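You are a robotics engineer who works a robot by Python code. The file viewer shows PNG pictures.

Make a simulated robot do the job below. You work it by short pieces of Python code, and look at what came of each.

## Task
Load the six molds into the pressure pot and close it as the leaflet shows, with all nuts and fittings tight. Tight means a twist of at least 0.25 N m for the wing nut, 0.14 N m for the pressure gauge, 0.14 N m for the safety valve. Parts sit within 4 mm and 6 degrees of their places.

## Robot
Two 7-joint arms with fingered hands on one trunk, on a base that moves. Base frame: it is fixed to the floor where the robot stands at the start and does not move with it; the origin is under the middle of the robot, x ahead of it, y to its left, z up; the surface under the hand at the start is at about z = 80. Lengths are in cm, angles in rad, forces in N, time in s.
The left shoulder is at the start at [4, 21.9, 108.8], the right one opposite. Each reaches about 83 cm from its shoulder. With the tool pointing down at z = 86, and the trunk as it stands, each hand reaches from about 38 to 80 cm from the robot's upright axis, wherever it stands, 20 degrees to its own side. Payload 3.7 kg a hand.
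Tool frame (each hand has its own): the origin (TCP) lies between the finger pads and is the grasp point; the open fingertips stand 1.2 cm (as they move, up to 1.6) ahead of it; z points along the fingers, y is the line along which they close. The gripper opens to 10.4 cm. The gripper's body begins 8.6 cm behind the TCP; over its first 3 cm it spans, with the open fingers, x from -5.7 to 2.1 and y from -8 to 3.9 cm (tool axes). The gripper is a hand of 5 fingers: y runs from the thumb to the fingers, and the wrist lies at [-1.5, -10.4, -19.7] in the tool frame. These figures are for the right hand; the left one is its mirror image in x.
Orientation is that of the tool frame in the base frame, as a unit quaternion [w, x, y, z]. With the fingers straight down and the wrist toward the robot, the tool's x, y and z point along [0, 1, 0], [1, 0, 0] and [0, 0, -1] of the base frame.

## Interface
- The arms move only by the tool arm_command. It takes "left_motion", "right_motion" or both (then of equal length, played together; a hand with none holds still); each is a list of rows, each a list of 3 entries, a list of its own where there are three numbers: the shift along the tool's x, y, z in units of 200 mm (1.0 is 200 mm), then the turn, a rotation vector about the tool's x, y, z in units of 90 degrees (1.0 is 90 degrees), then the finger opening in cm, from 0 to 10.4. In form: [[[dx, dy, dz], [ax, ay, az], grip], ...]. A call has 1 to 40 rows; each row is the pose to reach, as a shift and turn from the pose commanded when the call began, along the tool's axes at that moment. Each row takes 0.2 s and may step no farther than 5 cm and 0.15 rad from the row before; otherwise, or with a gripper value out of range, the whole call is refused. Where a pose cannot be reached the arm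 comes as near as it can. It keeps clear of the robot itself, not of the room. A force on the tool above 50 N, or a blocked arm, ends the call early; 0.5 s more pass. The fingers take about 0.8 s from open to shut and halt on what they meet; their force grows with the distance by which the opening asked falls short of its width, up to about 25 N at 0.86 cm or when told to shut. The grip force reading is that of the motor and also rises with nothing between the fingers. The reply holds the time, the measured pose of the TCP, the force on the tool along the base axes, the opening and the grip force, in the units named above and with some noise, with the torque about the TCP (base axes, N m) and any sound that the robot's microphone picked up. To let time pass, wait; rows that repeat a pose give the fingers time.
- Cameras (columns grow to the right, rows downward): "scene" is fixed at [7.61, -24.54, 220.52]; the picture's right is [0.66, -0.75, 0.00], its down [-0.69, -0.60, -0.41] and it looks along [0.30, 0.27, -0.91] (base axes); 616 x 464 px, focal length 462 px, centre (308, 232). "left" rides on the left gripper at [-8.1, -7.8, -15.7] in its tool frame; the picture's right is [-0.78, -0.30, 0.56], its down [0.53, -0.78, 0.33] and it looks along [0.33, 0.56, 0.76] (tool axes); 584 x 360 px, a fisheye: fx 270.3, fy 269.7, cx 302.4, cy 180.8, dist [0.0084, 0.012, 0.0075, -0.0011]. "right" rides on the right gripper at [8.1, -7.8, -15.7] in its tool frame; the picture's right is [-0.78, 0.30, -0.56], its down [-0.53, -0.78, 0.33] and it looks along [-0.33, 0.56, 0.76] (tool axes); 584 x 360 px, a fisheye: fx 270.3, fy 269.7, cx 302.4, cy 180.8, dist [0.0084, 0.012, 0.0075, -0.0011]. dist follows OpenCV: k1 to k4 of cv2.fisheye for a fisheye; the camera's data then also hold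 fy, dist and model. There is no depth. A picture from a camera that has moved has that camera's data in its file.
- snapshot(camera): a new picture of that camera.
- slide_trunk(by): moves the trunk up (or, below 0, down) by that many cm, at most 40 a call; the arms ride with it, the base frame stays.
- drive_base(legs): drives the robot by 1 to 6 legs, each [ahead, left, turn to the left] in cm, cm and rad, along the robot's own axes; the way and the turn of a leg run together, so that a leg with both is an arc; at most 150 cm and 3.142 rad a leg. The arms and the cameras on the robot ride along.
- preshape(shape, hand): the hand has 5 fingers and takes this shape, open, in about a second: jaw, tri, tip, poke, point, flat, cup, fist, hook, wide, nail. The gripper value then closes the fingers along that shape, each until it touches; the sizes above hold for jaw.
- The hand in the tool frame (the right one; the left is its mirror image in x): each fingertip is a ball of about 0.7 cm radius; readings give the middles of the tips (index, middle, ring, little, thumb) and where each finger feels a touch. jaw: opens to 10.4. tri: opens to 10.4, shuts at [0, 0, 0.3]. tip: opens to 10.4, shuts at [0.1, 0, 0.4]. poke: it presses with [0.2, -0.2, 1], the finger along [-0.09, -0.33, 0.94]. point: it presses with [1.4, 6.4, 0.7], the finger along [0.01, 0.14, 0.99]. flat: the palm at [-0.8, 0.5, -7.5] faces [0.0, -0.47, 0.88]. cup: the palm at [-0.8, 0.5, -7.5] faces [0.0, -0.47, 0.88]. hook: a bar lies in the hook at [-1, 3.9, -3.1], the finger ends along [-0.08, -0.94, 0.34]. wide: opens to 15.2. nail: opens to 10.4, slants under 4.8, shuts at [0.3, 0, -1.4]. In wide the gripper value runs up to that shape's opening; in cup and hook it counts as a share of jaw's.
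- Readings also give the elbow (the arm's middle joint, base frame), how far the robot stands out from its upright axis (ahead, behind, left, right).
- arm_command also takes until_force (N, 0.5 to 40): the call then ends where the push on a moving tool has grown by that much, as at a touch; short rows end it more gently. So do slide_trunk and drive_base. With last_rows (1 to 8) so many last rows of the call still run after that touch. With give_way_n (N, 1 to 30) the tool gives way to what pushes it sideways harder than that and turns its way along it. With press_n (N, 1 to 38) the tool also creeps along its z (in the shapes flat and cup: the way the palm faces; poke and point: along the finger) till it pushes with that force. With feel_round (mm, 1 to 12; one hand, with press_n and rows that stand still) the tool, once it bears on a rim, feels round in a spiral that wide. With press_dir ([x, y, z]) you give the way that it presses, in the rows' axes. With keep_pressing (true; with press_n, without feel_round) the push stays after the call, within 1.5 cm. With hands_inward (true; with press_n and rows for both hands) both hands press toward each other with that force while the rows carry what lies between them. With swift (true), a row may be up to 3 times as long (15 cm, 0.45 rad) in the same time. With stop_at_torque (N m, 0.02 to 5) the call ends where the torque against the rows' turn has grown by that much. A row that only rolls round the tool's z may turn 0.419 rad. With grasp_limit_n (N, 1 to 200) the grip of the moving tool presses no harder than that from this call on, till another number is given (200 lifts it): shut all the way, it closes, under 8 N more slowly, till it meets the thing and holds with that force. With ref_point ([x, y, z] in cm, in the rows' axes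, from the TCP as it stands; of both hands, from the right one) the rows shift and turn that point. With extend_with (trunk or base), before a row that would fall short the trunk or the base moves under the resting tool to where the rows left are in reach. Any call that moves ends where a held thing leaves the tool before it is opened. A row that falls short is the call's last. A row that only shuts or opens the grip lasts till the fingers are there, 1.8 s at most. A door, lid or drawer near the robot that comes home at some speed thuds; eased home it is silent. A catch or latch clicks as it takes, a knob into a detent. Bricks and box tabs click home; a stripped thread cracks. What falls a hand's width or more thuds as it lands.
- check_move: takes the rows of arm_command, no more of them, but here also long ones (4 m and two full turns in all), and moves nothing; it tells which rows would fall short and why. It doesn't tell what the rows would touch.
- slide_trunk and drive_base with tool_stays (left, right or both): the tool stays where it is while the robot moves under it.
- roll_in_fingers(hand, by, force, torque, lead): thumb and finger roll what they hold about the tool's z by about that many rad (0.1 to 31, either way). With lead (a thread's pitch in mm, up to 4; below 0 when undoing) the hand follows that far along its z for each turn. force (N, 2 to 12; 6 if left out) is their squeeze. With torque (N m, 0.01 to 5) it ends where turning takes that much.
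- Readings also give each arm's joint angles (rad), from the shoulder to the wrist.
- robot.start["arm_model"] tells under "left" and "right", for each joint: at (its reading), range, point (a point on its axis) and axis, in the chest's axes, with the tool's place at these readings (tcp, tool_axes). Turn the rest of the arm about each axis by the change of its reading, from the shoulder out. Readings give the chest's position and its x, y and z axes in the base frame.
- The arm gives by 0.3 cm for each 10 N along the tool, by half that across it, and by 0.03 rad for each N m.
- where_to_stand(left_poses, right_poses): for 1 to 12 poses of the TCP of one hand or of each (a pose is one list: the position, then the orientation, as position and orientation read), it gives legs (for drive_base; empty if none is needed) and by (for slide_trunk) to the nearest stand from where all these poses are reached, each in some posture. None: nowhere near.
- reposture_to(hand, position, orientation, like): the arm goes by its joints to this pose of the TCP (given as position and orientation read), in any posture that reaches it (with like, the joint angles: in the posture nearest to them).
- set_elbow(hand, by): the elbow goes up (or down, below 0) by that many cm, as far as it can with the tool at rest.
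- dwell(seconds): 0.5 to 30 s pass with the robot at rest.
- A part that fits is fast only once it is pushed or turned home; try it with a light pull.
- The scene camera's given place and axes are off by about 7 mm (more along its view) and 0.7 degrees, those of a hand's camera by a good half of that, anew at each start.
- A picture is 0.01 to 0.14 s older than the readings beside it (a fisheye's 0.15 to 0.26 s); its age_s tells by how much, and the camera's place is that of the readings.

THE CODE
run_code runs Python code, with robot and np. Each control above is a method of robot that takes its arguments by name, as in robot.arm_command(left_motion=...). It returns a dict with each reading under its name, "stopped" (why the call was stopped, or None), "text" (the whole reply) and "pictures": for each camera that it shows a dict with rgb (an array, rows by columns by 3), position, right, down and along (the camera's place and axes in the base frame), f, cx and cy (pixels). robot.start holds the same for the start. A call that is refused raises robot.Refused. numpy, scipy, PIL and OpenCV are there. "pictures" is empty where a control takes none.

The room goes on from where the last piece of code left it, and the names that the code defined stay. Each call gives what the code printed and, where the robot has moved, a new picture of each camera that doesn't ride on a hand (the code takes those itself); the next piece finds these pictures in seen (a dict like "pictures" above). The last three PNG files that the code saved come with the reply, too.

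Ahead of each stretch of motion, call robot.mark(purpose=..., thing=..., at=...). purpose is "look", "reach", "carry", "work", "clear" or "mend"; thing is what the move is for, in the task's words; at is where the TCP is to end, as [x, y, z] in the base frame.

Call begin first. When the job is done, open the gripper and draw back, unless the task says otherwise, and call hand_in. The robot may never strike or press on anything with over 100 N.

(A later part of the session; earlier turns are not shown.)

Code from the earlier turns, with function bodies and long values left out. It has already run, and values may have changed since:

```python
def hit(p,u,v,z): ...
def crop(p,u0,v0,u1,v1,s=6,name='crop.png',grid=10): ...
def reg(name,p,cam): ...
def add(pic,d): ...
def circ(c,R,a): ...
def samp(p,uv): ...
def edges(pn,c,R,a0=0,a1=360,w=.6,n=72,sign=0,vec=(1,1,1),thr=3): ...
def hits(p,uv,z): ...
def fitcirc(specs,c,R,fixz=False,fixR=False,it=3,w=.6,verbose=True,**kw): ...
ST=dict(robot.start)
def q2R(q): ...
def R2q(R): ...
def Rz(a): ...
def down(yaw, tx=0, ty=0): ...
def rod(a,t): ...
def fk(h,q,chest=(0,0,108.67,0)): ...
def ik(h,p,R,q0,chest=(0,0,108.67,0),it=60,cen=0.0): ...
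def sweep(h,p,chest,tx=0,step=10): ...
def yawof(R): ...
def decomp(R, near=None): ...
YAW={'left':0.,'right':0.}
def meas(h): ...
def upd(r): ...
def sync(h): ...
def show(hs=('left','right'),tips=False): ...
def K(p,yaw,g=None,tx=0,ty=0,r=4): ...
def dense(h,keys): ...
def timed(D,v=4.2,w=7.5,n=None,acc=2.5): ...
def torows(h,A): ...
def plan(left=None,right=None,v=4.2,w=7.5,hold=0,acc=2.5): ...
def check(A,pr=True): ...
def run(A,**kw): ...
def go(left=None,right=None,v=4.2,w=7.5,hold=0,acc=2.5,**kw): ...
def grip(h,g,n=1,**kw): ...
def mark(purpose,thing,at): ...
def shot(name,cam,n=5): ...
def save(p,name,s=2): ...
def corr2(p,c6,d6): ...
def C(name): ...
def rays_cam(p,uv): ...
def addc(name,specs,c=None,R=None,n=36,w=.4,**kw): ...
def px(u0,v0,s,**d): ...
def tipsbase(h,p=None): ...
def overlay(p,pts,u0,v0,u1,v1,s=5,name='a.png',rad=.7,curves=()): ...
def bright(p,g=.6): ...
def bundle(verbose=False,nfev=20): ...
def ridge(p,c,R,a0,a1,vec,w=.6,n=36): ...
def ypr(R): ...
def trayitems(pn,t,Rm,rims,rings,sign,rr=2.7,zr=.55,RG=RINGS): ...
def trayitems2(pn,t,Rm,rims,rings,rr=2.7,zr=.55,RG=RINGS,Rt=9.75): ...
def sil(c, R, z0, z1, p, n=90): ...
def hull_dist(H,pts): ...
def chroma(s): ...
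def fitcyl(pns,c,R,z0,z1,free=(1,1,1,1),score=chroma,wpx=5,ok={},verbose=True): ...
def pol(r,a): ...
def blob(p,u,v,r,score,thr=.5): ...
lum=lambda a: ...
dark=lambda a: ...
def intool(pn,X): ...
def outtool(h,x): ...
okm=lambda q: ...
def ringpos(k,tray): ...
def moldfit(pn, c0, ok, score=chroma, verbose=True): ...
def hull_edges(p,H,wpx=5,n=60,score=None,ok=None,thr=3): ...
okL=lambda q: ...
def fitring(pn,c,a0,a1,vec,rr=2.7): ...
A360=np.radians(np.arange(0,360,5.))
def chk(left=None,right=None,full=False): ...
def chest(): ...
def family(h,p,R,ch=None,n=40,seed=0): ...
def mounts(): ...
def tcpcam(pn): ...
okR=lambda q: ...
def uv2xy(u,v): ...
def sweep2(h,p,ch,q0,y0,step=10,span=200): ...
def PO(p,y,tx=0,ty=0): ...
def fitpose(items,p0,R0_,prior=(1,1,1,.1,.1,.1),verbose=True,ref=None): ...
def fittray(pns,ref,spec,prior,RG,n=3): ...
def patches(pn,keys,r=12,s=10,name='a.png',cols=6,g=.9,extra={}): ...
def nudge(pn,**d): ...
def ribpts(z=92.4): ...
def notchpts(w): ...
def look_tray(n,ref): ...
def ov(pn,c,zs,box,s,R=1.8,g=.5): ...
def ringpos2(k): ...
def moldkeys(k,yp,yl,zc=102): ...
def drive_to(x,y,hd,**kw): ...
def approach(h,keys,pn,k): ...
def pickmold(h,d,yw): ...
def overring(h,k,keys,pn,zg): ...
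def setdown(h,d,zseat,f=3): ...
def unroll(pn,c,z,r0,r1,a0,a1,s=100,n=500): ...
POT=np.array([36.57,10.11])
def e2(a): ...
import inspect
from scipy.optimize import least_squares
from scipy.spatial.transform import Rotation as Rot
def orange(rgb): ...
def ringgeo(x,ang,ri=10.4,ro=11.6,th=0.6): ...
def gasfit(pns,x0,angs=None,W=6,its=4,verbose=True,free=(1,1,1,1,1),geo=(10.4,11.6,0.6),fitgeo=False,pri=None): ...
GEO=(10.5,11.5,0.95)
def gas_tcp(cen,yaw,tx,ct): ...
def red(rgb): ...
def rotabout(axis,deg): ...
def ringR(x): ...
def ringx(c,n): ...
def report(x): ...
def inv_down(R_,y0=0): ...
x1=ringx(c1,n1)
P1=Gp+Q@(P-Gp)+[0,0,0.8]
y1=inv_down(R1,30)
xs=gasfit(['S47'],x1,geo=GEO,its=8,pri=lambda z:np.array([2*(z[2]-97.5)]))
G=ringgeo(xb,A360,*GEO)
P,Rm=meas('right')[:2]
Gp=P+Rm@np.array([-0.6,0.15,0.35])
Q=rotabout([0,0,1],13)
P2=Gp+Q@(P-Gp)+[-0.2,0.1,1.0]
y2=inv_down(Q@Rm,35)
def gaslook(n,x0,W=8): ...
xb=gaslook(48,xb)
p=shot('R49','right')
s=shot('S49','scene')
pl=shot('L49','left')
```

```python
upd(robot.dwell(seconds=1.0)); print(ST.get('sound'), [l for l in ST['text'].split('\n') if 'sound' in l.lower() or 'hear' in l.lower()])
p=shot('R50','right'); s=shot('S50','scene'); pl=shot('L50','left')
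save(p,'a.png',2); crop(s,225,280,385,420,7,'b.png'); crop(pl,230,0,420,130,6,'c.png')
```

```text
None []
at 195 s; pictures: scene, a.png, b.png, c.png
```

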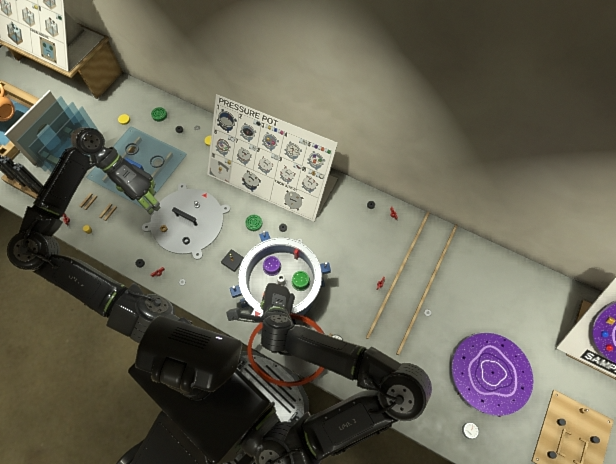

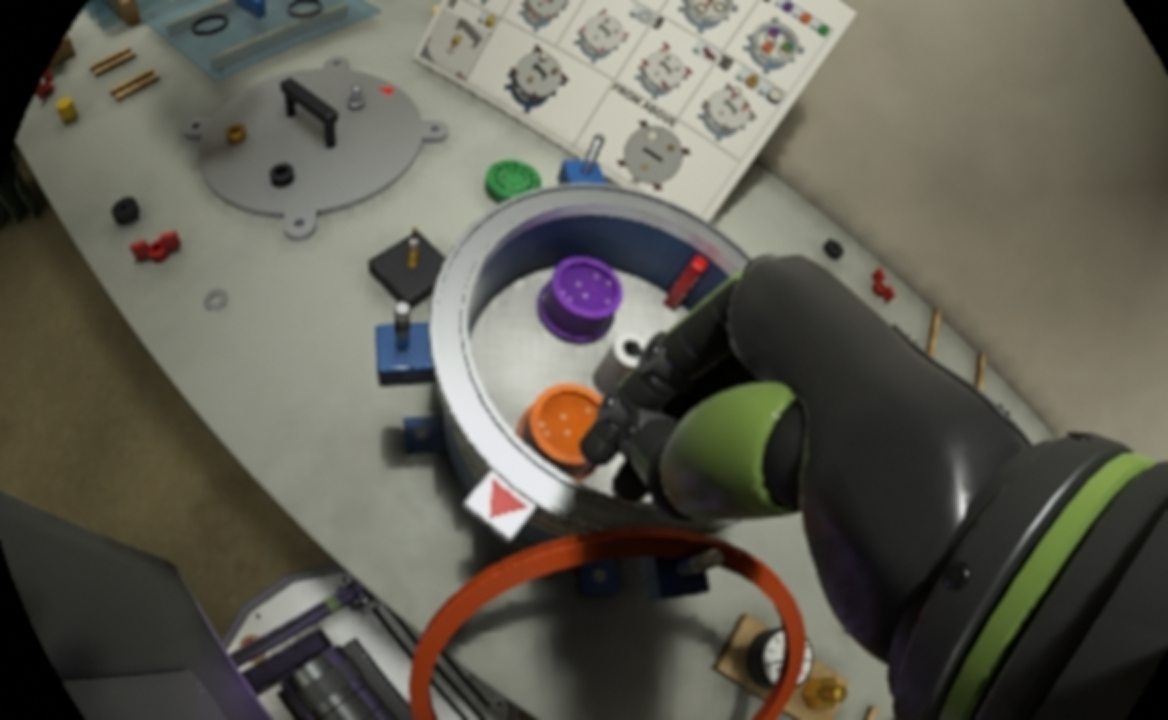

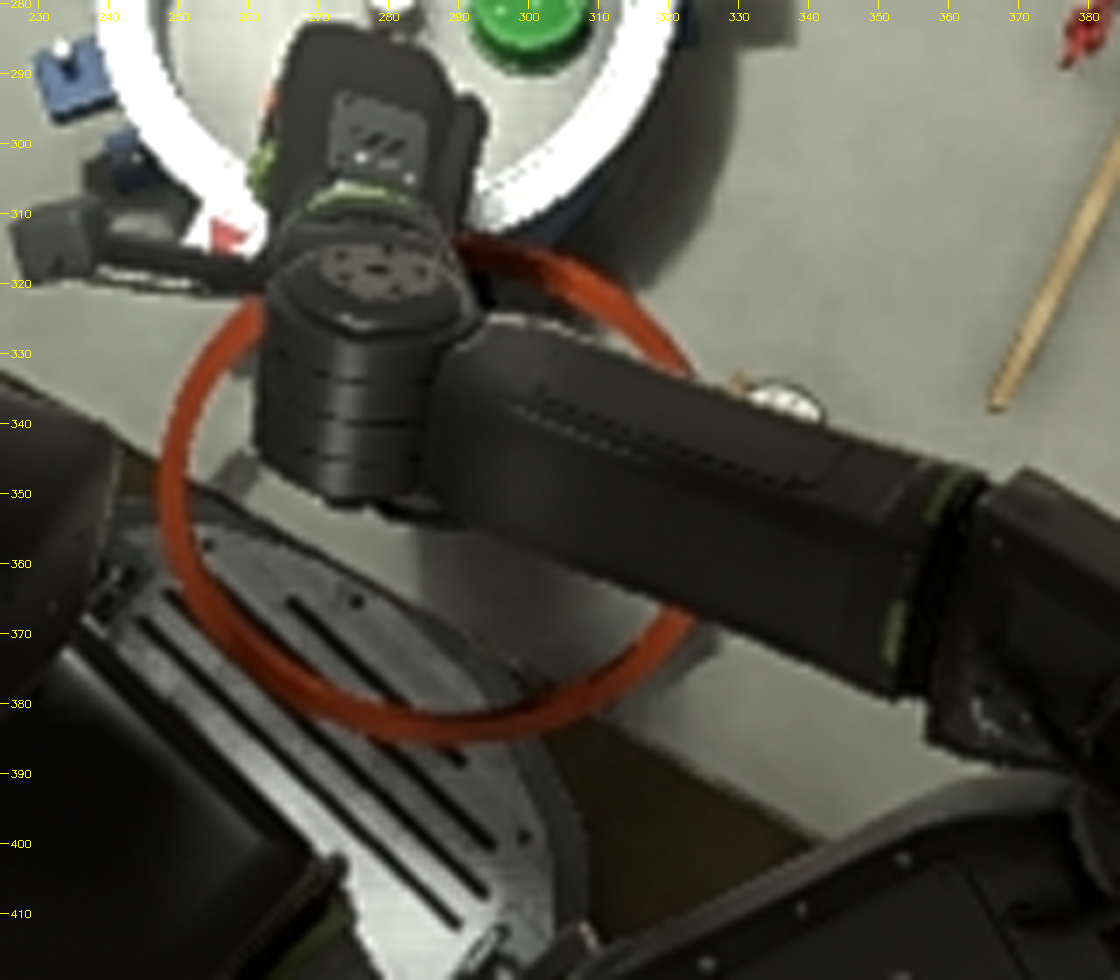

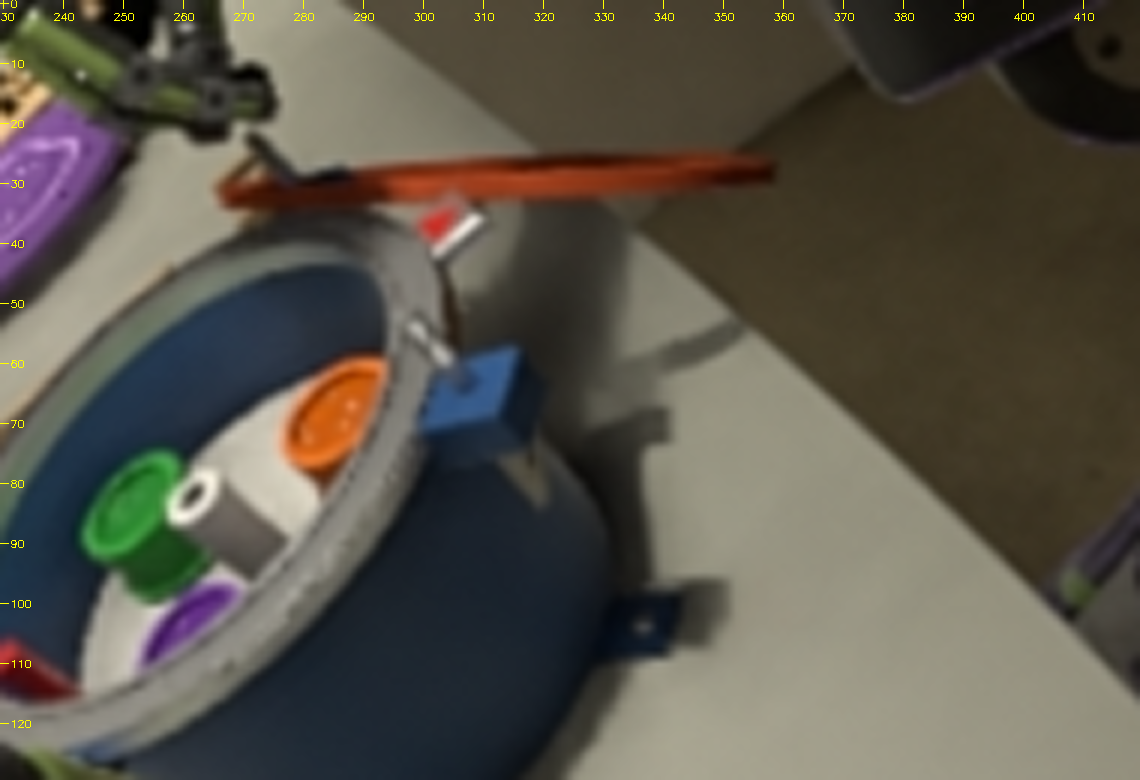

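```python
c=hit(s,288,349,89); print(c)
x0=np.r_[c,np.radians(22),np.radians(-16)]
xs=gasfit(['S50'],x0,geo=GEO,its=8,pri=lambda z:np.array([2*(z[2]-89)]))
xb=gasfit(['R50','S50'],xs,geo=GEO,its=8,W=12); report(xb)
xb=gasfit(['R50','S50','L50'],xb,geo=GEO,its=4,W=5); report(xb)
G=ringgeo(xb,A360,*GEO)
overlay(s,[],225,280,385,420,7,'b.png',curves=[G[:,i] for i in range(4)])
overlay(p,[],180,230,440,360,5,'a.png',curves=[G[:,i] for i in range(4)])
overlay(pl,[],230,0,420,130,6,'c.png',curves=[G[:,i] for i in range(4)])
G=ringgeo(xb,np.radians(np.arange(0,360,15.)),*GEO).mean(1)
for a,q in zip(range(0,360,15),G): print(a,q.round(1),'u %.1f'%(q[0]*.9763+q[1]*.2164),'r %.1f'%np.hypot(*(q[:2]-POT[:2])))
```

```text
[23.17 -5.04 89.  ]
gas [22.8  -5.39 88.1 ] tilt deg [ 27.62 -33.36] geo [10.5  11.5   0.95] n {'S50': 120} med 0.21
gas [22.85 -5.35 87.49] tilt deg [ 27.79 -32.94] geo [10.5  11.5   0.95] n {'R50': 74, 'S50': 122} med 0.31
c [22.85 -5.35 87.49] tilt [ 27.8 -32.9] low z 79.3 r 28.0 a -134 ['FL d24.9 z94.0', 'FR d16.3 z93.5', 'NL d12.2 z92.0', 'NR d1.2 z94.3']
gas [22.97 -5.31 87.24] tilt deg [ 28.48 -32.58] geo [10.5  11.5   0.95] n {'R50': 78, 'S50': 122, 'L50': 177} med 0.58
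c [22.97 -5.31 87.24] tilt [ 28.5 -32.6] low z 79.0 r 27.9 a -133 ['FL d24.9 z93.8', 'FR d16.2 z93.3', 'NL d12.2 z91.7', 'NR d1.3 z94.1']
0 [32.5 -6.6 92.6] u 30.3 r 17.2
15 [31.8 -4.  93.7] u 30.2 r 14.9
30 [30.5 -1.5 94.3] u 29.5 r 13.1
45 [28.7  0.7 94.4] u 28.2 r 12.2
60 [26.6  2.6 94. ] u 26.5 r 12.5
75 [24.2  3.9 93.2] u 24.5 r 13.9
90 [21.7  4.6 91.9] u 22.2 r 15.8
105 [19.4  4.7 90.2] u 19.9 r 18.0
120 [17.3  4.  88.3] u 17.7 r 20.2
135 [15.6  2.8 86.4] u 15.8 r 22.2
150 [14.4  1.  84.5] u 14.3 r 23.9
165 [13.8 -1.2 82.7] u 13.3 r 25.4
180 [13.9 -3.6 81.2] u 12.8 r 26.5
195 [14.6 -6.2 80.1] u 12.9 r 27.3
210 [15.9 -8.7 79.5] u 13.6 r 27.9
225 [ 17.7 -10.9  79.4] u 14.9 r 28.3
240 [ 19.8 -12.8  79.8] u 16.6 r 28.3
255 [ 22.2 -14.1  80.6] u 18.7 r 28.1
270 [ 24.7 -14.8  81.9] u 20.9 r 27.6
285 [ 27.1 -14.9  83.6] u 23.2 r 26.7
300 [ 29.2 -14.2  85.4] u 25.4 r 25.5
315 [ 30.8 -13.   87.4] u 27.3 r 23.8
330 [ 32.  -11.2  89.3] u 28.8 r 21.8
345 [32.6 -9.  91.1] u 29.9 r 19.6
at 195 s; pictures: b.png, a.png, c.png
```

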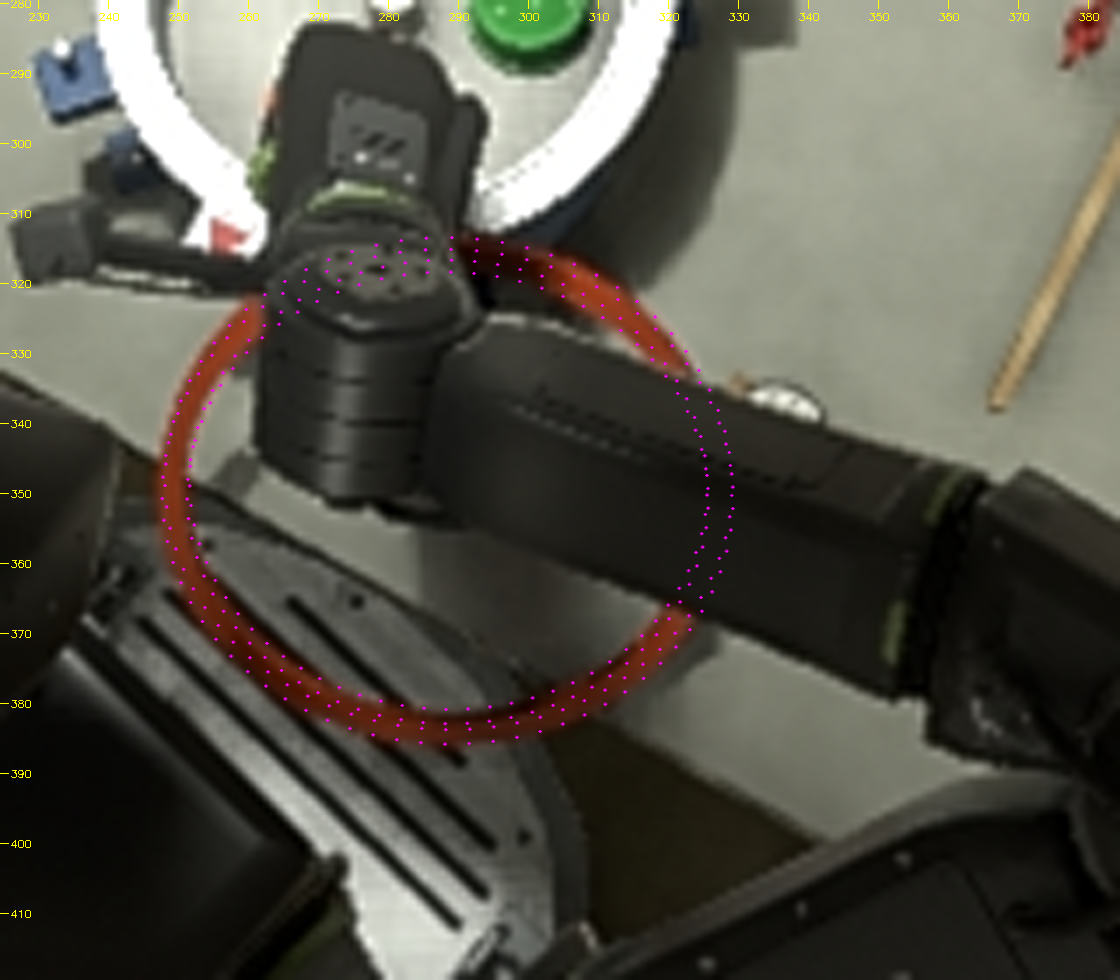

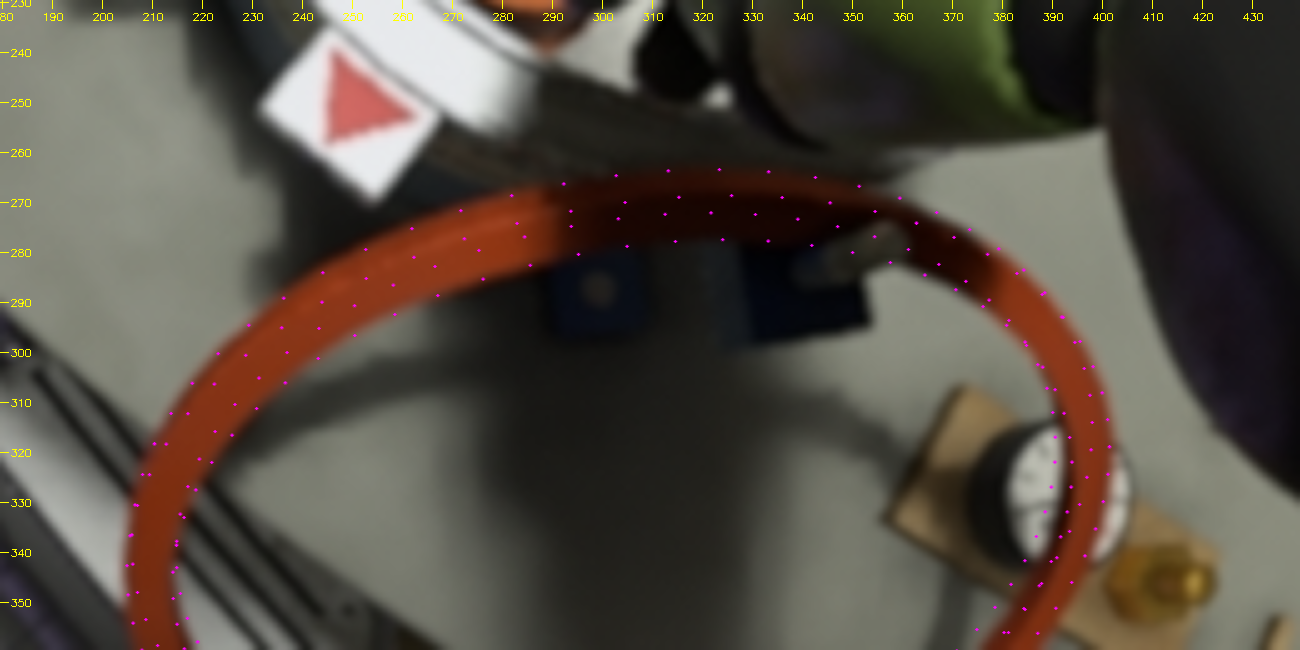

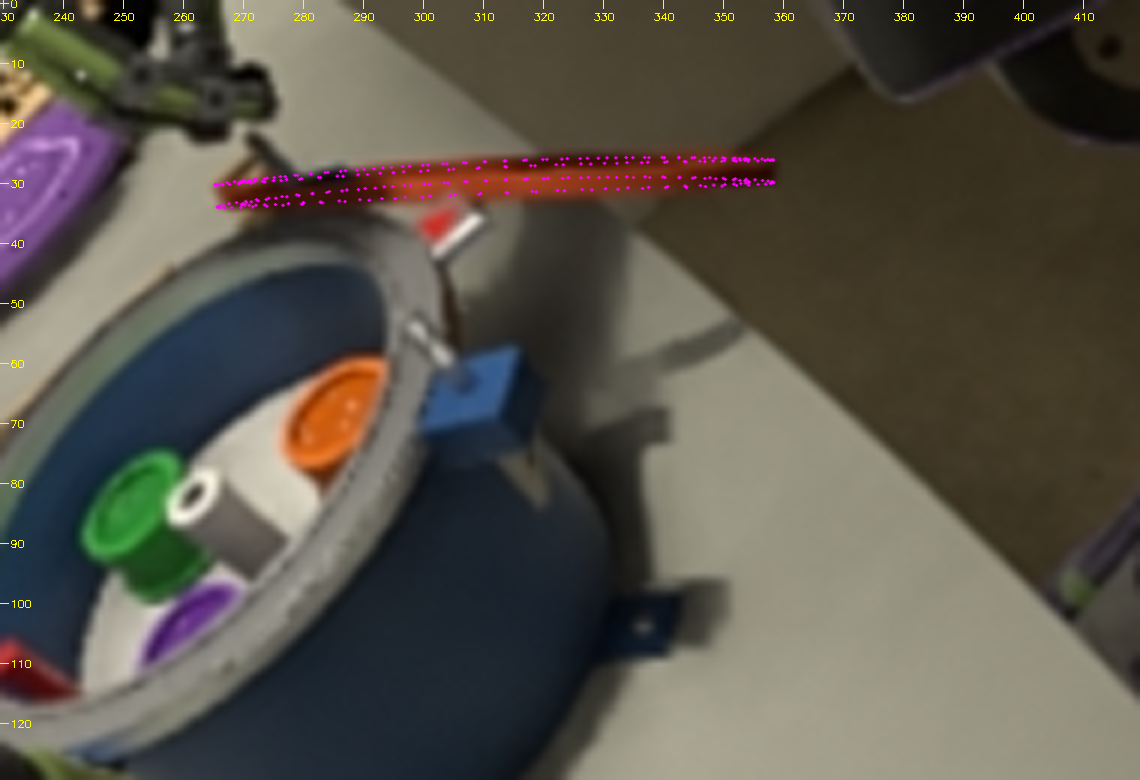

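```python
XG=np.array([22.88,-5.34,87.42,np.radians(28),np.radians(-32.8)])
def ringgrip(x,phi,off=0.3,back=0):
    R_=ringR(x); n=R_[:,2]; e=R_@np.array([np.cos(np.radians(phi)),np.sin(np.radians(phi)),0])
    p=x[:3]-0.475*n+11*e+(off+back)*n
    y=-e; z=-n; return p,np.stack([np.cross(y,z),y,z],1)
def POR(p,R_):
    q=Rot.from_matrix(R_).as_quat(); return [float(v) for v in (*p,q[3],q[0],q[1],q[2])]
print(PO([1,2,3],10), POR([1,2,3],down(10)))
XP=np.array([POT[0],POT[1],95.0,0,0]); XH=XP+[0,0,6,0,0]
for phiR,psi in ((270,258),(280,270),(290,280),(275,275)):
    Ls=[POR(*ringgrip(XG,phiR-180)),POR(*ringgrip(XG,phiR-180,back=6)),POR(*ringgrip(XH,psi-180)),POR(*ringgrip(XP,psi-180))]
    Rs=[POR(*ringgrip(XG,phiR)),POR(*ringgrip(XG,phiR,back=6)),POR(*ringgrip(XH,psi)),POR(*ringgrip(XP,psi))]
    r=robot.where_to_stand(left_poses=Ls,right_poses=Rs)
    print(phiR,psi,r.get('legs'),r.get('by'),r['text'][-200:])
am=robot.start['arm_model']
for h in ('left','right'): print(h,[ (j['range']) for j in am[h]['joints']] if 'joints' in am[h] else am[h].keys())
```

```text
[1.0, 2.0, 3.0, 0.0, 0.6427876096865394, 0.766044443118978, 0.0] [1.0, 2.0, 3.0, 0.0, 0.6427876096865394, 0.766044443118978, 0.0]
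270 258 [[-7.5, 0.0, 0.0]] 10.0 legs: [[-7.5, 0.0, 0.0]]
by: 10.0
280 270 [[-15.0, 7.5, 0.0], [0.0, 0.0, 0.262]] 10.0 legs: [[-15.0, 7.5, 0.0], [0.0, 0.0, 0.262]]
by: 10.0
290 280 [[-15.0, 7.5, 0.0], [0.0, 0.0, 0.262]] 10.0 legs: [[-15.0, 7.5, 0.0], [0.0, 0.0, 0.262]]
by: 10.0
275 275 [[-15.0, 7.5, 0.0], [0.0, 0.0, 0.262]] 10.0 legs: [[-15.0, 7.5, 0.0], [0.0, 0.0, 0.262]]
by: 10.0
left dict_keys(['at', 'range', 'point', 'axis', 'slides', 'tcp', 'tool_axes'])
right dict_keys(['at', 'range', 'point', 'axis', 'slides', 'tcp', 'tool_axes'])
at 195 s; pictures: scene
```

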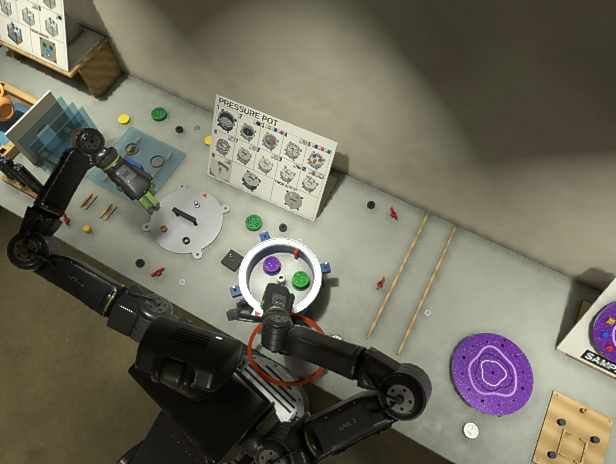

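```python
print(am['left']['range'],am['right']['range'])
print(chest())
qR=np.array(ST['right_joint angles']); qL=np.array(ST['left_joint angles'])
o=fk('right',qR,chest()); print(len(o),[np.round(a,2) for a in o[:2]])
o=ik('right',*meas('right')[:2],qR,chest()); print(o)
import dis
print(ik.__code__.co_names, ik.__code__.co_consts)
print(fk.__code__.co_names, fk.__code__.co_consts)
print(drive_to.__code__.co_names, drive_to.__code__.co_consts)
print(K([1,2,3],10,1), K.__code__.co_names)
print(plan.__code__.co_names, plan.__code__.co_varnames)
A=plan(right=[K([26.5,5.6,104],28,3,0,16)]); print(A)
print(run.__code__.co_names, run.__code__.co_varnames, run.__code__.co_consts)
```

```text
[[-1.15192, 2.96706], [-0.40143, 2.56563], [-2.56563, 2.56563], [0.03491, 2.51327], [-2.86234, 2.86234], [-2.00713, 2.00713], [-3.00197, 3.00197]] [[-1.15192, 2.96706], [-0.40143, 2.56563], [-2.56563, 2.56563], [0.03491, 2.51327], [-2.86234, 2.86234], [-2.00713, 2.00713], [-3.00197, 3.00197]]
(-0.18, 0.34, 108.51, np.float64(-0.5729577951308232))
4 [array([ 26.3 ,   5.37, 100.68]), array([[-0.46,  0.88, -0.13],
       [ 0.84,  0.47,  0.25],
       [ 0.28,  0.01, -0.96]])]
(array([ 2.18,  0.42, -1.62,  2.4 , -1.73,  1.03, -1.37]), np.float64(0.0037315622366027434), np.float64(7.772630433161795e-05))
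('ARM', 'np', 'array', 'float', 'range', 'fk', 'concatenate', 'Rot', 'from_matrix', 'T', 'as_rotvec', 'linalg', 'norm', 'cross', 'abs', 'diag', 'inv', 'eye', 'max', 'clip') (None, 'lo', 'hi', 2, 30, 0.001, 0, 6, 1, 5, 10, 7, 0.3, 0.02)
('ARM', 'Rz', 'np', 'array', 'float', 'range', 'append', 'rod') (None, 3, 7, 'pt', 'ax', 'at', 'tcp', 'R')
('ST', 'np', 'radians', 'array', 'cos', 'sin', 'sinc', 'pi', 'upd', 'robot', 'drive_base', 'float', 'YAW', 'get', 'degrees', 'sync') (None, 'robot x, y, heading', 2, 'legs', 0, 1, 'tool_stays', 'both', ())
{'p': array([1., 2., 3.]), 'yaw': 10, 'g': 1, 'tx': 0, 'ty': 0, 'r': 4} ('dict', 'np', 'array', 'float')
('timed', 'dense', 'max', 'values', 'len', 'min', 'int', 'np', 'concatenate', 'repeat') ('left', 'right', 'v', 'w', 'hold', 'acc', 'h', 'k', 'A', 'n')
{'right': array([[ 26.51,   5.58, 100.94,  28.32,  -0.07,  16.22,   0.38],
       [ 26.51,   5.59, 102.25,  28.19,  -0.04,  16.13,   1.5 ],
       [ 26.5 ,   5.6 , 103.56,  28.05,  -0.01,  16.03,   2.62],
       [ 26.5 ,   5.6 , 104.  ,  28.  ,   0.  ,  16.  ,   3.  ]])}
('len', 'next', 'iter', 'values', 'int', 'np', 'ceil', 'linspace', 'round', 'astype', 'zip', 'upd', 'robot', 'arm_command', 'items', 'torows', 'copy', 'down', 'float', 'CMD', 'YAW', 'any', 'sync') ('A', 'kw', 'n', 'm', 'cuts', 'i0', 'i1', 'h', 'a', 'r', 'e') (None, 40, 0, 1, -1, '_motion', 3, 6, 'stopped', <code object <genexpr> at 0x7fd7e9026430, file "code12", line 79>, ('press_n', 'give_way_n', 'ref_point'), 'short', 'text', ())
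at 195 s; pictures: none, as the robot has not moved
```

```python
from scipy.interpolate import PchipInterpolator
LO=np.array([r[0] for r in am['left']['range']]); HI=np.array([r[1] for r in am['left']['range']])
def ringpath(x0,dpsi,n=34,zend=96.8,cend=None):
    R0_=ringR(x0); n0=R0_[:,2]; tilt0=np.degrees(np.arccos(n0[2])); hz=np.cross([0,0,1],n0); hz/=np.linalg.norm(hz)
    up=np.cross(hz,n0); up*=np.sign(up[2]); T0=x0[:3]+11*up
    hd=up*[1,1,0]; hd/=np.linalg.norm(hd)
    ce=np.array([POT[0],POT[1]]) if cend is None else np.array(cend)
    Te=np.r_[ce+11*hd[:2],zend]
    S=[0,.13,.33,.48,.8,1]
    Ts=np.array([T0,T0+[0,0,2.3],T0+[0,0,5.2]+0.4*hd,T0+[0,0,6.0]+5*hd,np.r_[Te[:2]-0.6*hd[:2],100.6],Te])
    tl=np.array([tilt0,tilt0-9,13,3,0,0]); ps=np.array([0,0,0,.25,1,1])*dpsi
    f=PchipInterpolator(S,np.c_[Ts,tl,ps]); t=np.linspace(0,1,n+1)[1:]; t=0.5*t+0.5*(3*t*t-2*t**3)
    out=[]
    for v in f(t):
        Q=rotabout(hz,v[3]-tilt0); c=v[:3]-Q@(11*up); Q=rotabout([0,0,1],v[4])@Q
        out.append((c,Q))
    return out
def follow(path,x0,p0,R0_,y0,g):
    rows=[]
    for c,Q in path:
        y=inv_down1(Q@R0_,y0); y0=y[0]; rows.append(np.r_[c+Q@(p0-x0[:3]),y,g])
    return np.array(rows)
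def inv_down1(R_,y0):
    s=least_squares(lambda y:Rot.from_matrix(down(*y).T@R_).as_rotvec(),[y0,0,0]); return s.x
def simpath(h,rows,q0,ch):
    q=np.array(q0); worst=0; mg=9; qs=[]
    for r in rows:
        q,e,er=ik(h,r[:3],down(*r[3:6]),q,ch); worst=max(worst,e+10*er); qs.append(q)
    qs=np.array(qs); m=np.minimum(qs-LO,HI-qs).min(0)
    return qs,worst,m
for phiR,dpsi in ((280,-8),(290,-15),(275,0)):
    path=ringpath(XG,dpsi)
    pR,RR=ringgrip(XG,phiR); pL,RL=ringgrip(XG,phiR-180)
    rr=follow(path,XG,pR,RR,100,0); rl=follow(path,XG,pL,RL,-80,0)
    print(phiR,rr[0].round(0),rr[-1].round(0),rl[0].round(0),rl[-1].round(0))
    for ch in ((-15,7.5,118,15),(-20,0,114,20),(-22,-6,112,28),(-20,-5,118,30),(-24,0,108.5,20),(-18,-10,114,35)):
        res=[]
        for h,rows,q0 in (('right',rr,qR),('left',rl,qL)):
            fam=family(h,rows[0,:3],down(*rows[0,3:6]),ch,n=14)
            best=None
            for q in fam:
                q=q[0] if isinstance(q,tuple) else q
                qs,wv,m=simpath(h,rows[::3],q,ch)
                if wv<0.3 and (best is None or m.min()>best[0]): best=(m.min(),qs[0],qs[-1])
            res.append(None if best is None else (round(best[0],2),best[1].round(1).tolist(),best[2].round(1).tolist()))
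        print('  ',ch,res)
```

```text
280 [ 26. -15.  84. 100. -21. -36.   0.] [37. -1. 97. 92.  0.  0.  0.] [ 20.   5.  91. -80.  21.  36.   0.] [ 36.  21.  97. -88.   0.   0.   0.]
   (-15, 7.5, 118, 15) [(np.float64(0.25), [1.5, 1.6, -2.3, 1.9, 0.1, 0.7, 0.1], [1.5, 1.0, -1.6, 1.6, -1.1, 1.1, 2.3]), (np.float64(0.02), [0.3, -0.3, -1.0, 2.0, -0.2, -1.8, -0.8], [1.0, -0.1, -0.3, 1.1, 0.9, -1.9, -1.1])]
   (-20, 0, 114, 20) [(np.float64(0.28), [1.6, 1.6, -2.3, 2.0, -0.0, 0.5, 0.4], [1.7, 0.9, -1.7, 1.4, -1.1, 1.1, 2.4]), None]
   (-22, -6, 112, 28) [(np.float64(0.3), [1.6, 1.7, -2.2, 2.1, -0.1, 0.3, 0.5], [1.4, 0.9, -1.1, 1.4, -1.4, 1.3, 2.5]), None]
   (-20, -5, 118, 30) [(np.float64(0.25), [1.4, 1.7, -2.3, 2.0, 0.6, 0.4, -0.3], [0.9, 0.8, -0.5, 1.6, -1.7, 1.5, 2.5]), None]
   (-24, 0, 108.5, 20) [(np.float64(0.5), [1.4, 1.6, -1.8, 1.9, -0.3, 0.5, 0.7], [1.6, 0.7, -1.4, 1.2, -1.2, 1.3, 2.3]), None]
   (-18, -10, 114, 35) [(np.float64(0.07), [-0.3, 0.0, 0.8, 2.3, 1.4, -1.6, -1.7], [0.8, 0.7, -0.3, 1.7, 1.3, -1.7, -0.4]), None]
290 [ 27. -15.  85. 110. -15. -40.   0.] [38. -1. 97. 95.  0.  0.  0.] [ 18.   4.  90. -70.  15.  40.   0.] [ 36.  21.  97. -85.   0.   0.   0.]
   (-15, 7.5, 118, 15) [(np.float64(0.2), [1.7, 1.6, -2.4, 1.9, -0.2, 0.7, 0.3], [1.8, 1.0, -1.9, 1.6, -0.9, 1.0, 2.1]), (np.float64(0.02), [0.1, -0.3, -1.1, 2.1, -0.4, -1.7, -0.8], [1.0, -0.1, -0.3, 1.2, 0.9, -1.9, -1.1])]
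   (-20, 0, 114, 20) [(np.float64(0.49), [1.5, 1.6, -2.1, 1.9, -0.3, 0.5, 0.6], [1.7, 0.8, -1.7, 1.4, -1.0, 1.1, 2.2]), (np.float64(0.02), [0.4, -0.2, -0.9, 2.1, -0.1, -1.8, -0.9], [1.5, -0.1, -0.3, 0.3, 0.9, -1.7, -1.5])]
   (-22, -6, 112, 28) [(np.float64(0.4), [1.4, 1.7, -1.9, 2.1, -0.4, 0.4, 0.7], [1.5, 0.9, -1.4, 1.4, -1.2, 1.2, 2.4]), None]
   (-20, -5, 118, 30) [(np.float64(0.27), [1.5, 1.7, -2.3, 2.0, 0.0, 0.4, 0.2], [1.4, 1.0, -1.4, 1.5, -1.3, 1.1, 2.4]), None]
   (-24, 0, 108.5, 20) [(np.float64(0.46), [1.2, 1.6, -1.6, 1.9, -0.5, 0.7, 0.9], [1.6, 0.7, -1.3, 1.1, -1.2, 1.4, 2.2]), None]
   (-18, -10, 114, 35) [(np.float64(0.18), [1.6, 1.8, -2.2, 2.2, -0.4, 0.2, 0.7], [1.1, 0.9, -0.8, 1.6, -1.5, 1.4, 2.7]), None]
275 [ 25. -15.  83.  95. -25. -34.   0.] [38. -1. 97. 95.  0.  0.  0.] [ 21.   5.  92. -85.  25.  34.   0.] [ 36.  21.  97. -85.   0.   0.   0.]
   (-15, 7.5, 118, 15) [(np.float64(0.22), [-0.3, 0.3, 0.7, 1.9, -1.5, 1.6, 1.2], [0.9, 0.7, -0.5, 1.6, -1.7, 1.7, 2.3]), (np.float64(0.22), [1.0, -0.1, -1.4, 2.0, 0.5, -1.8, -0.2], [1.1, 0.1, -0.6, 1.2, 1.2, -1.7, -1.0])]
   (-20, 0, 114, 20) [(np.float64(0.25), [1.6, 1.6, -2.3, 2.0, 0.2, 0.4, 0.2], [1.5, 0.8, -1.4, 1.4, -1.2, 1.2, 2.3]), (np.float64(0.25), [1.1, 0.1, -1.3, 2.0, -2.4, 1.6, 2.8], [1.5, -0.1, -0.8, 0.3, -1.7, 1.7, 1.7])]
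   (-22, -6, 112, 28) [(np.float64(0.23), [1.7, 1.7, -2.3, 2.1, 0.1, 0.3, 0.3], [1.2, 0.7, -0.8, 1.4, -1.6, 1.5, 2.5]), None]
   (-20, -5, 118, 30) [(np.float64(0.15), [-0.2, 0.1, 0.8, 2.0, -1.7, 1.6, 1.3], [0.8, 0.6, -0.3, 1.5, -1.9, 1.7, 2.4]), None]
   (-24, 0, 108.5, 20) [(np.float64(0.45), [1.5, 1.6, -2.0, 2.0, -0.1, 0.5, 0.7], [1.6, 0.7, -1.3, 1.1, -1.2, 1.4, 2.2]), None]
   (-18, -10, 114, 35) [(np.float64(0.02), [-0.3, -0.1, 0.8, 2.3, 1.3, -1.6, -1.7], [0.8, 0.6, -0.3, 1.6, 1.3, -1.7, -0.5]), None]
at 195 s; pictures: none, as the robot has not moved
```

```python
def flipy(R_): return R_@np.diag([-1,-1,1])
def lerp_rows(a,b,n): return np.array([a+(b-a)*t for t in np.linspace(0,1,n+1)[1:]])
def ride(h,ch):
    c0=chest(); P_,R_=meas(h)[:2]; Q=rotabout([0,0,1],ch[3]-c0[3])
    p_=np.array(ch[:3])+Q@(P_-np.array(c0[:3])); y=inv_down1(Q@R_,YAW[h]+ch[3]-c0[3]); return np.r_[p_,y,0]
def wristd(h,q,ch):
    o=fk(h,q,ch); return o
o=fk('right',qR,chest()); print(np.round(o[2],1))
for phiR,dpsi in ((280,0),(290,0),(305,-10),(275,0)):
    path=ringpath(XG,dpsi)
    pR,RR=ringgrip(XG,phiR); RR=flipy(RR); pL,RL=ringgrip(XG,phiR-180)
    rr=follow(path,XG,pR,RR,-80,0); rl=follow(path,XG,pL,RL,-80,0)
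    print(phiR,rr[0].round(0),rr[-1].round(0),rl[0].round(0),rl[-1].round(0))
    n_=ringR(XG)[:,2]
    for ch in ((-15,7.5,118,15),(-18,7,116,10),(-18,3,116,0),(-20,5,112,5),(-20,10,112,0),(-22,0,110,0),(-18,12,116,-10)):
        res=[]
        for h,rows,q0 in (('right',rr,qR),('left',rl,qL)):
            a=ride(h,ch); pre=rows[0].copy(); pre[:3]+=7*n_
            full=np.vstack([lerp_rows(a,pre,14),lerp_rows(pre,rows[0],2),rows[::3],rows[-1:]])
            qs,wv,m=simpath(h,full,q0,ch)
            res.append(f"{h} err {wv:.1f} m {m.min():.2f} j{m.argmin()+1} {qs[15].round(1).tolist()} {qs[-1].round(1).tolist()}")
        print('  ',ch,*res)
```

```text
[[  3.5 -14.9 108.6]
 [  3.4 -21.8 108.5]
 [ 10.5 -25.8 113.6]
 [ 27.5 -33.4 125.7]
 [ 26.3 -24.  124.3]
 [ 20.3  -5.8 119.1]
 [ 22.6  -3.1 114.9]]
280 [ 26. -15.  84. -80.  21.  36.   0.] [ 38.  -1.  97. -80.   0.   0.   0.] [ 20.   5.  91. -80.  21.  36.   0.] [ 35.  21.  97. -80.   0.   0.   0.]
   (-15, 7.5, 118, 15) right err 23.9 m 0.02 j3 [1.6, 1.3, -2.5, 2.5, -2.8, 1.4, 0.3] [2.0, 0.3, -2.3, 1.6, -1.4, 1.6, -0.5] left err 36.9 m 0.02 j1 [-1.1, 2.5, 1.2, 2.4, 0.7, -1.4, 0.9] [-1.1, 2.5, 1.0, 1.4, 2.6, -0.8, -1.2]
   (-18, 7, 116, 10) right err 14.2 m 0.02 j4 [1.5, 1.2, -2.2, 2.4, -2.7, 1.4, 0.2] [1.8, 0.3, -2.0, 1.3, -1.6, 1.8, -0.6] left err 30.9 m 0.02 j1 [-1.1, 2.5, 1.2, 2.3, 0.8, -1.3, 0.7] [-1.1, 2.5, 1.0, 1.3, 2.7, -0.9, -1.2]
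   (-18, 3, 116, 0) right err 5.5 m 0.02 j4 [1.5, 0.8, -2.1, 2.2, -2.6, 1.4, 0.2] [1.8, -0.1, -2.0, 0.9, -1.6, 1.8, -0.8] left err 18.9 m 0.02 j1 [-1.1, 2.5, 1.1, 2.3, 0.8, -1.2, 0.7] [-1.1, 2.5, 0.8, 1.4, 2.6, -0.9, -1.2]
   (-20, 5, 112, 5) right err 7.2 m 0.02 j4 [1.6, 1.0, -2.1, 2.3, -2.5, 1.4, 0.1] [1.9, 0.0, -2.0, 1.0, -1.6, 1.9, -0.9] left err 22.4 m 0.02 j1 [-1.1, 2.5, 1.2, 2.2, 1.0, -1.2, 0.5] [-1.1, 2.5, 1.0, 1.2, 2.6, -1.0, -1.2]
   (-20, 10, 112, 0) right err 5.0 m 0.02 j4 [1.6, 1.1, -2.1, 2.3, -2.5, 1.3, -0.1] [1.8, 0.0, -2.0, 1.0, -1.6, 1.8, -0.9] left err 26.3 m 0.02 j1 [-1.1, 2.5, 1.3, 2.2, 1.0, -1.3, 0.6] [-1.1, 2.5, 1.0, 1.3, 2.6, -0.9, -1.0]
   (-22, 0, 110, 0) right err 4.4 m 0.02 j2 [1.7, 0.7, -2.0, 2.2, -2.4, 1.4, 0.1] [1.7, -0.4, -1.5, 0.2, -2.2, 1.9, -1.3] left err 10.7 m 0.02 j1 [-1.1, 2.5, 1.2, 2.2, 1.0, -1.2, 0.4] [-1.1, 2.5, 0.9, 1.1, 2.7, -1.1, -1.3]
   (-18, 12, 116, -10) right err 1.4 m 0.02 j4 [1.5, 0.9, -2.0, 2.1, -2.6, 1.2, -0.1] [1.8, -0.1, -1.9, 0.9, -1.7, 1.8, -1.0] left err 24.8 m 0.02 j1 [-1.1, 2.5, 1.2, 2.3, 0.9, -1.4, 0.9] [-1.1, 2.3, 0.9, 1.6, 2.3, -0.8, -0.8]
290 [ 27. -15.  85. -70.  15.  40.   0.] [ 40.  -0.  97. -70.   0.   0.   0.] [ 18.   4.  90. -70.  15.  40.   0.] [ 33.  20.  97. -70.   0.   0.   0.]
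   (-15, 7.5, 118, 15) right err 24.7 m 0.02 j3 [1.7, 1.3, -2.5, 2.5, -2.8, 1.4, 0.2] [2.0, 0.3, -2.3, 1.5, -1.5, 1.6, -0.6] left err 45.1 m 0.02 j1 [-1.1, 2.5, 1.1, 2.5, 0.6, -1.7, 1.2] [-1.1, 2.5, 1.0, 1.5, 2.4, -0.6, -0.8]
   (-18, 7, 116, 10) right err 14.6 m 0.02 j4 [1.6, 1.2, -2.2, 2.4, -2.8, 1.4, 0.0] [1.8, 0.3, -2.0, 1.3, -1.7, 1.8, -0.8] left err 34.9 m 0.02 j1 [-1.1, 2.5, 1.2, 2.4, 0.7, -1.5, 1.1] [-1.1, 2.5, 1.0, 1.5, 2.5, -0.7, -0.9]
   (-18, 3, 116, 0) right err 5.8 m 0.02 j4 [1.5, 0.8, -2.1, 2.2, -2.7, 1.4, 0.0] [1.7, -0.1, -1.9, 0.9, -1.8, 1.8, -1.0] left err 22.9 m 0.02 j1 [-1.1, 2.5, 1.1, 2.4, 0.7, -1.4, 1.0] [-1.1, 2.3, 0.9, 1.6, 2.4, -0.7, -0.8]
   (-20, 5, 112, 5) right err 7.5 m 0.02 j4 [1.6, 1.0, -2.1, 2.3, -2.6, 1.4, -0.1] [1.8, 0.0, -1.9, 1.0, -1.7, 1.8, -1.0] left err 25.1 m 0.02 j1 [-1.1, 2.5, 1.2, 2.3, 0.8, -1.4, 0.9] [-1.1, 2.5, 1.0, 1.4, 2.5, -0.8, -0.9]
   (-20, 10, 112, 0) right err 5.1 m 0.02 j4 [1.6, 1.1, -2.1, 2.2, -2.6, 1.2, -0.2] [1.8, 0.0, -1.9, 1.0, -1.7, 1.7, -1.1] left err 29.2 m 0.02 j1 [-1.1, 2.5, 1.2, 2.3, 0.9, -1.5, 1.0] [-1.1, 2.5, 1.0, 1.5, 2.3, -0.8, -0.7]
   (-22, 0, 110, 0) right err 4.2 m 0.02 j2 [1.7, 0.7, -2.0, 2.2, -2.5, 1.4, -0.0] [1.7, -0.4, -1.5, 0.2, -2.2, 1.8, -1.4] left err 12.8 m 0.02 j1 [-1.1, 2.5, 1.2, 2.3, 0.9, -1.3, 0.7] [-1.1, 2.4, 1.0, 1.4, 2.4, -1.0, -0.9]
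   (-18, 12, 116, -10) right err 1.5 m 0.02 j4 [1.5, 0.9, -2.0, 2.1, -2.7, 1.1, -0.2] [1.7, -0.1, -1.9, 0.9, -1.8, 1.7, -1.1] left err 28.9 m 0.02 j1 [-1.1, 2.5, 1.1, 2.4, 0.8, -1.6, 1.2] [-1.1, 2.2, 1.0, 1.8, 2.0, -0.7, -0.4]
305 [ 29. -14.  87. -55.   4.  42.   0.] [ 41.   0.  97. -65.   0.   0.   0.] [ 16.   3.  88. -55.   4.  42.   0.] [ 32.  20.  97. -65.   0.   0.   0.]
   (-15, 7.5, 118, 15) right err 24.9 m 0.02 j3 [1.7, 1.3, -2.5, 2.5, -2.8, 1.4, 0.0] [2.0, 0.3, -2.3, 1.5, -1.5, 1.5, -0.7] left err 54.5 m 0.02 j1 [-1.1, 2.5, 1.0, 2.5, 0.5, -2.0, 1.8] [-1.1, 2.5, 1.0, 1.6, 2.3, -0.6, -0.6]
   (-18, 7, 116, 10) right err 14.7 m 0.02 j3 [1.8, 1.1, -2.5, 2.4, -2.8, 1.3, 0.0] [2.0, 0.1, -2.4, 1.3, -1.4, 1.5, -0.9] left err 47.2 m 0.02 j1 [-1.1, 2.5, 1.1, 2.5, 0.6, -2.0, 1.7] [-1.1, 2.5, 1.0, 1.5, 2.4, -0.7, -0.7]
   (-18, 3, 116, 0) right err 5.9 m 0.02 j4 [1.7, 0.7, -2.3, 2.2, -2.8, 1.3, 0.0] [1.8, -0.2, -2.1, 0.9, -1.6, 1.6, -1.1] left err 36.3 m 0.02 j1 [-1.1, 2.5, 1.0, 2.5, 0.5, -1.9, 1.5] [-1.1, 2.3, 1.0, 1.7, 2.2, -0.7, -0.6]
   (-20, 5, 112, 5) right err 7.5 m 0.02 j4 [1.6, 1.0, -2.1, 2.3, -2.8, 1.4, -0.3] [1.8, 0.0, -1.9, 1.0, -1.7, 1.8, -1.1] left err 34.3 m 0.02 j1 [-1.1, 2.5, 1.1, 2.5, 0.7, -1.7, 1.4] [-1.1, 2.5, 1.0, 1.5, 2.4, -0.8, -0.7]
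   (-20, 10, 112, 0) right err 5.0 m 0.02 j4 [1.6, 1.1, -2.0, 2.2, -2.8, 1.2, -0.4] [1.8, 0.0, -1.9, 1.0, -1.8, 1.7, -1.2] left err 38.0 m 0.02 j1 [-1.1, 2.5, 1.2, 2.4, 0.8, -1.8, 1.5] [-1.1, 2.5, 1.1, 1.6, 2.2, -0.7, -0.5]
   (-22, 0, 110, 0) right err 4.3 m 0.02 j2 [1.7, 0.7, -2.0, 2.2, -2.6, 1.4, -0.2] [1.7, -0.4, -1.5, 0.2, -2.2, 1.8, -1.5] left err 19.9 m 0.02 j1 [-1.1, 2.5, 1.1, 2.5, 0.6, -1.6, 1.2] [-1.1, 2.3, 1.1, 1.5, 2.3, -0.9, -0.7]
   (-18, 12, 116, -10) right err 1.4 m 0.02 j4 [1.4, 0.9, -2.0, 2.1, -2.8, 1.1, -0.4] [1.7, -0.1, -1.9, 0.9, -1.9, 1.7, -1.2] left err 38.2 m 0.02 j1 [-1.1, 2.5, 1.1, 2.5, 0.8, -2.0, 1.8] [-1.1, 2.2, 1.0, 1.9, 1.9, -0.7, -0.2]
275 [ 25. -15.  83. -85.  25.  34.   0.] [ 38.  -1.  97. -85.   0.   0.   0.] [ 21.   5.  92. -85.  25.  34.   0.] [ 36.  21.  97. -85.   0.   0.   0.]
   (-15, 7.5, 118, 15) right err 23.3 m 0.02 j4 [1.6, 1.3, -2.4, 2.5, -2.8, 1.4, 0.4] [2.0, 0.4, -2.2, 1.6, -1.4, 1.7, -0.4] left err 35.2 m 0.02 j1 [-1.1, 2.5, 1.2, 2.3, 0.8, -1.3, 0.7] [-1.1, 2.5, 1.0, 1.3, 2.7, -0.9, -1.3]
   (-18, 7, 116, 10) right err 13.9 m 0.02 j4 [1.6, 1.2, -2.2, 2.4, -2.7, 1.4, 0.2] [1.8, 0.3, -2.0, 1.3, -1.5, 1.9, -0.6] left err 29.8 m 0.02 j1 [-1.1, 2.5, 1.2, 2.2, 0.9, -1.2, 0.6] [-1.1, 2.5, 1.0, 1.2, 2.7, -1.0, -1.3]
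   (-18, 3, 116, 0) right err 5.2 m 0.02 j4 [1.5, 0.8, -2.1, 2.2, -2.6, 1.4, 0.2] [1.8, -0.1, -2.0, 0.9, -1.6, 1.9, -0.7] left err 17.7 m 0.02 j1 [-1.1, 2.5, 1.1, 2.3, 0.9, -1.2, 0.5] [-1.1, 2.5, 0.8, 1.3, 2.8, -1.0, -1.4]
   (-20, 5, 112, 5) right err 6.9 m 0.02 j4 [1.7, 1.0, -2.1, 2.3, -2.5, 1.4, 0.1] [1.9, 0.0, -2.0, 1.0, -1.5, 1.9, -0.8] left err 21.8 m 0.02 j1 [-1.1, 2.5, 1.3, 2.2, 1.1, -1.2, 0.4] [-1.1, 2.5, 1.0, 1.1, 2.7, -1.1, -1.3]
   (-20, 10, 112, 0) right err 4.8 m 0.02 j4 [1.7, 1.1, -2.1, 2.3, -2.5, 1.3, -0.0] [1.9, 0.0, -2.0, 1.0, -1.6, 1.8, -0.8] left err 25.5 m 0.02 j1 [-1.1, 2.5, 1.3, 2.1, 1.1, -1.2, 0.5] [-1.1, 2.5, 1.0, 1.2, 2.6, -1.0, -1.2]
   (-22, 0, 110, 0) right err 4.5 m 0.02 j2 [1.7, 0.7, -2.0, 2.2, -2.3, 1.4, 0.2] [1.7, -0.4, -1.5, 0.2, -2.2, 2.0, -1.2] left err 10.4 m 0.02 j1 [-1.1, 2.5, 1.2, 2.2, 1.1, -1.1, 0.2] [-1.1, 2.5, 0.9, 1.0, 2.8, -1.2, -1.4]
   (-18, 12, 116, -10) right err 1.3 m 0.02 j4 [1.5, 0.9, -2.1, 2.1, -2.6, 1.2, -0.1] [1.8, -0.1, -2.0, 0.9, -1.6, 1.8, -0.9] left err 23.5 m 0.02 j1 [-1.1, 2.5, 1.2, 2.2, 1.0, -1.3, 0.7] [-1.1, 2.4, 0.9, 1.5, 2.5, -0.8, -1.0]
at 195 s; pictures: none, as the robot has not moved
```

```python
def tocur(rows,ch):
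    c0=chest(); d=c0[3]-ch[3]; Q=rotabout([0,0,1],d); o=np.array(rows,float).copy()
    o[:,:3]=(o[:,:3]-np.array(ch[:3]))@Q.T+np.array(c0[:3]); o[:,3]+=d
    return o
def cmv(A):
    kw={h+'_motion':torows(h,a) for h,a in A.items()}
    return robot.check_move(**kw)
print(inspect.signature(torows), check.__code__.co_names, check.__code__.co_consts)
sync('left'); sync('right')
def build(phiR,dpsi,flipR=True,flipL=False,phiL=None,n=12):
    path=ringpath(XG,dpsi,n=n); n_=ringR(XG)[:,2]; out={}
    for h,phi,fl in (('right',phiR,flipR),('left',phiR-180 if phiL is None else phiL,flipL)):
        p_,R_=ringgrip(XG,phi); R_=flipy(R_) if fl else R_
        y0=np.degrees(np.arctan2(R_[1,1],R_[0,1])); g0=np.r_[p_,inv_down1(R_,y0),0]
        pre=g0.copy(); pre[:3]+=6*n_
        out[h]=np.vstack([pre,g0,follow(path,XG,p_,R_,y0,0)])
    return out
B=build(290,0)
import time; t0=time.time()
r=cmv({'right':tocur(B['right'],(-20,5,112,-10))}); print(r['text'][:900], time.time()-t0); print([k for k in r.keys()])
```

```text
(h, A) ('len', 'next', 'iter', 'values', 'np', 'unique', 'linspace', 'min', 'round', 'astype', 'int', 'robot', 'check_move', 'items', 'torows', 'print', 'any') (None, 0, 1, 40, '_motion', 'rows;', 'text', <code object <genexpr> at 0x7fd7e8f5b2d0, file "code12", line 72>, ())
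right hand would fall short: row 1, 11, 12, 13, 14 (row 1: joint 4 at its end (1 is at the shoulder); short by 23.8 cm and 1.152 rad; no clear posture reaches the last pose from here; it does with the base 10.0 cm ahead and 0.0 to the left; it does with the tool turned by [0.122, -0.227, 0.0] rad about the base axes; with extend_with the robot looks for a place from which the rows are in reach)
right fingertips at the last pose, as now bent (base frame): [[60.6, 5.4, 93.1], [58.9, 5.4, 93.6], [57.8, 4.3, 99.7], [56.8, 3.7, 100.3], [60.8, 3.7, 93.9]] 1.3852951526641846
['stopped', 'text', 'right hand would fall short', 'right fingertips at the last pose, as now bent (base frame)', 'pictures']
at 195 s; pictures: scene
```

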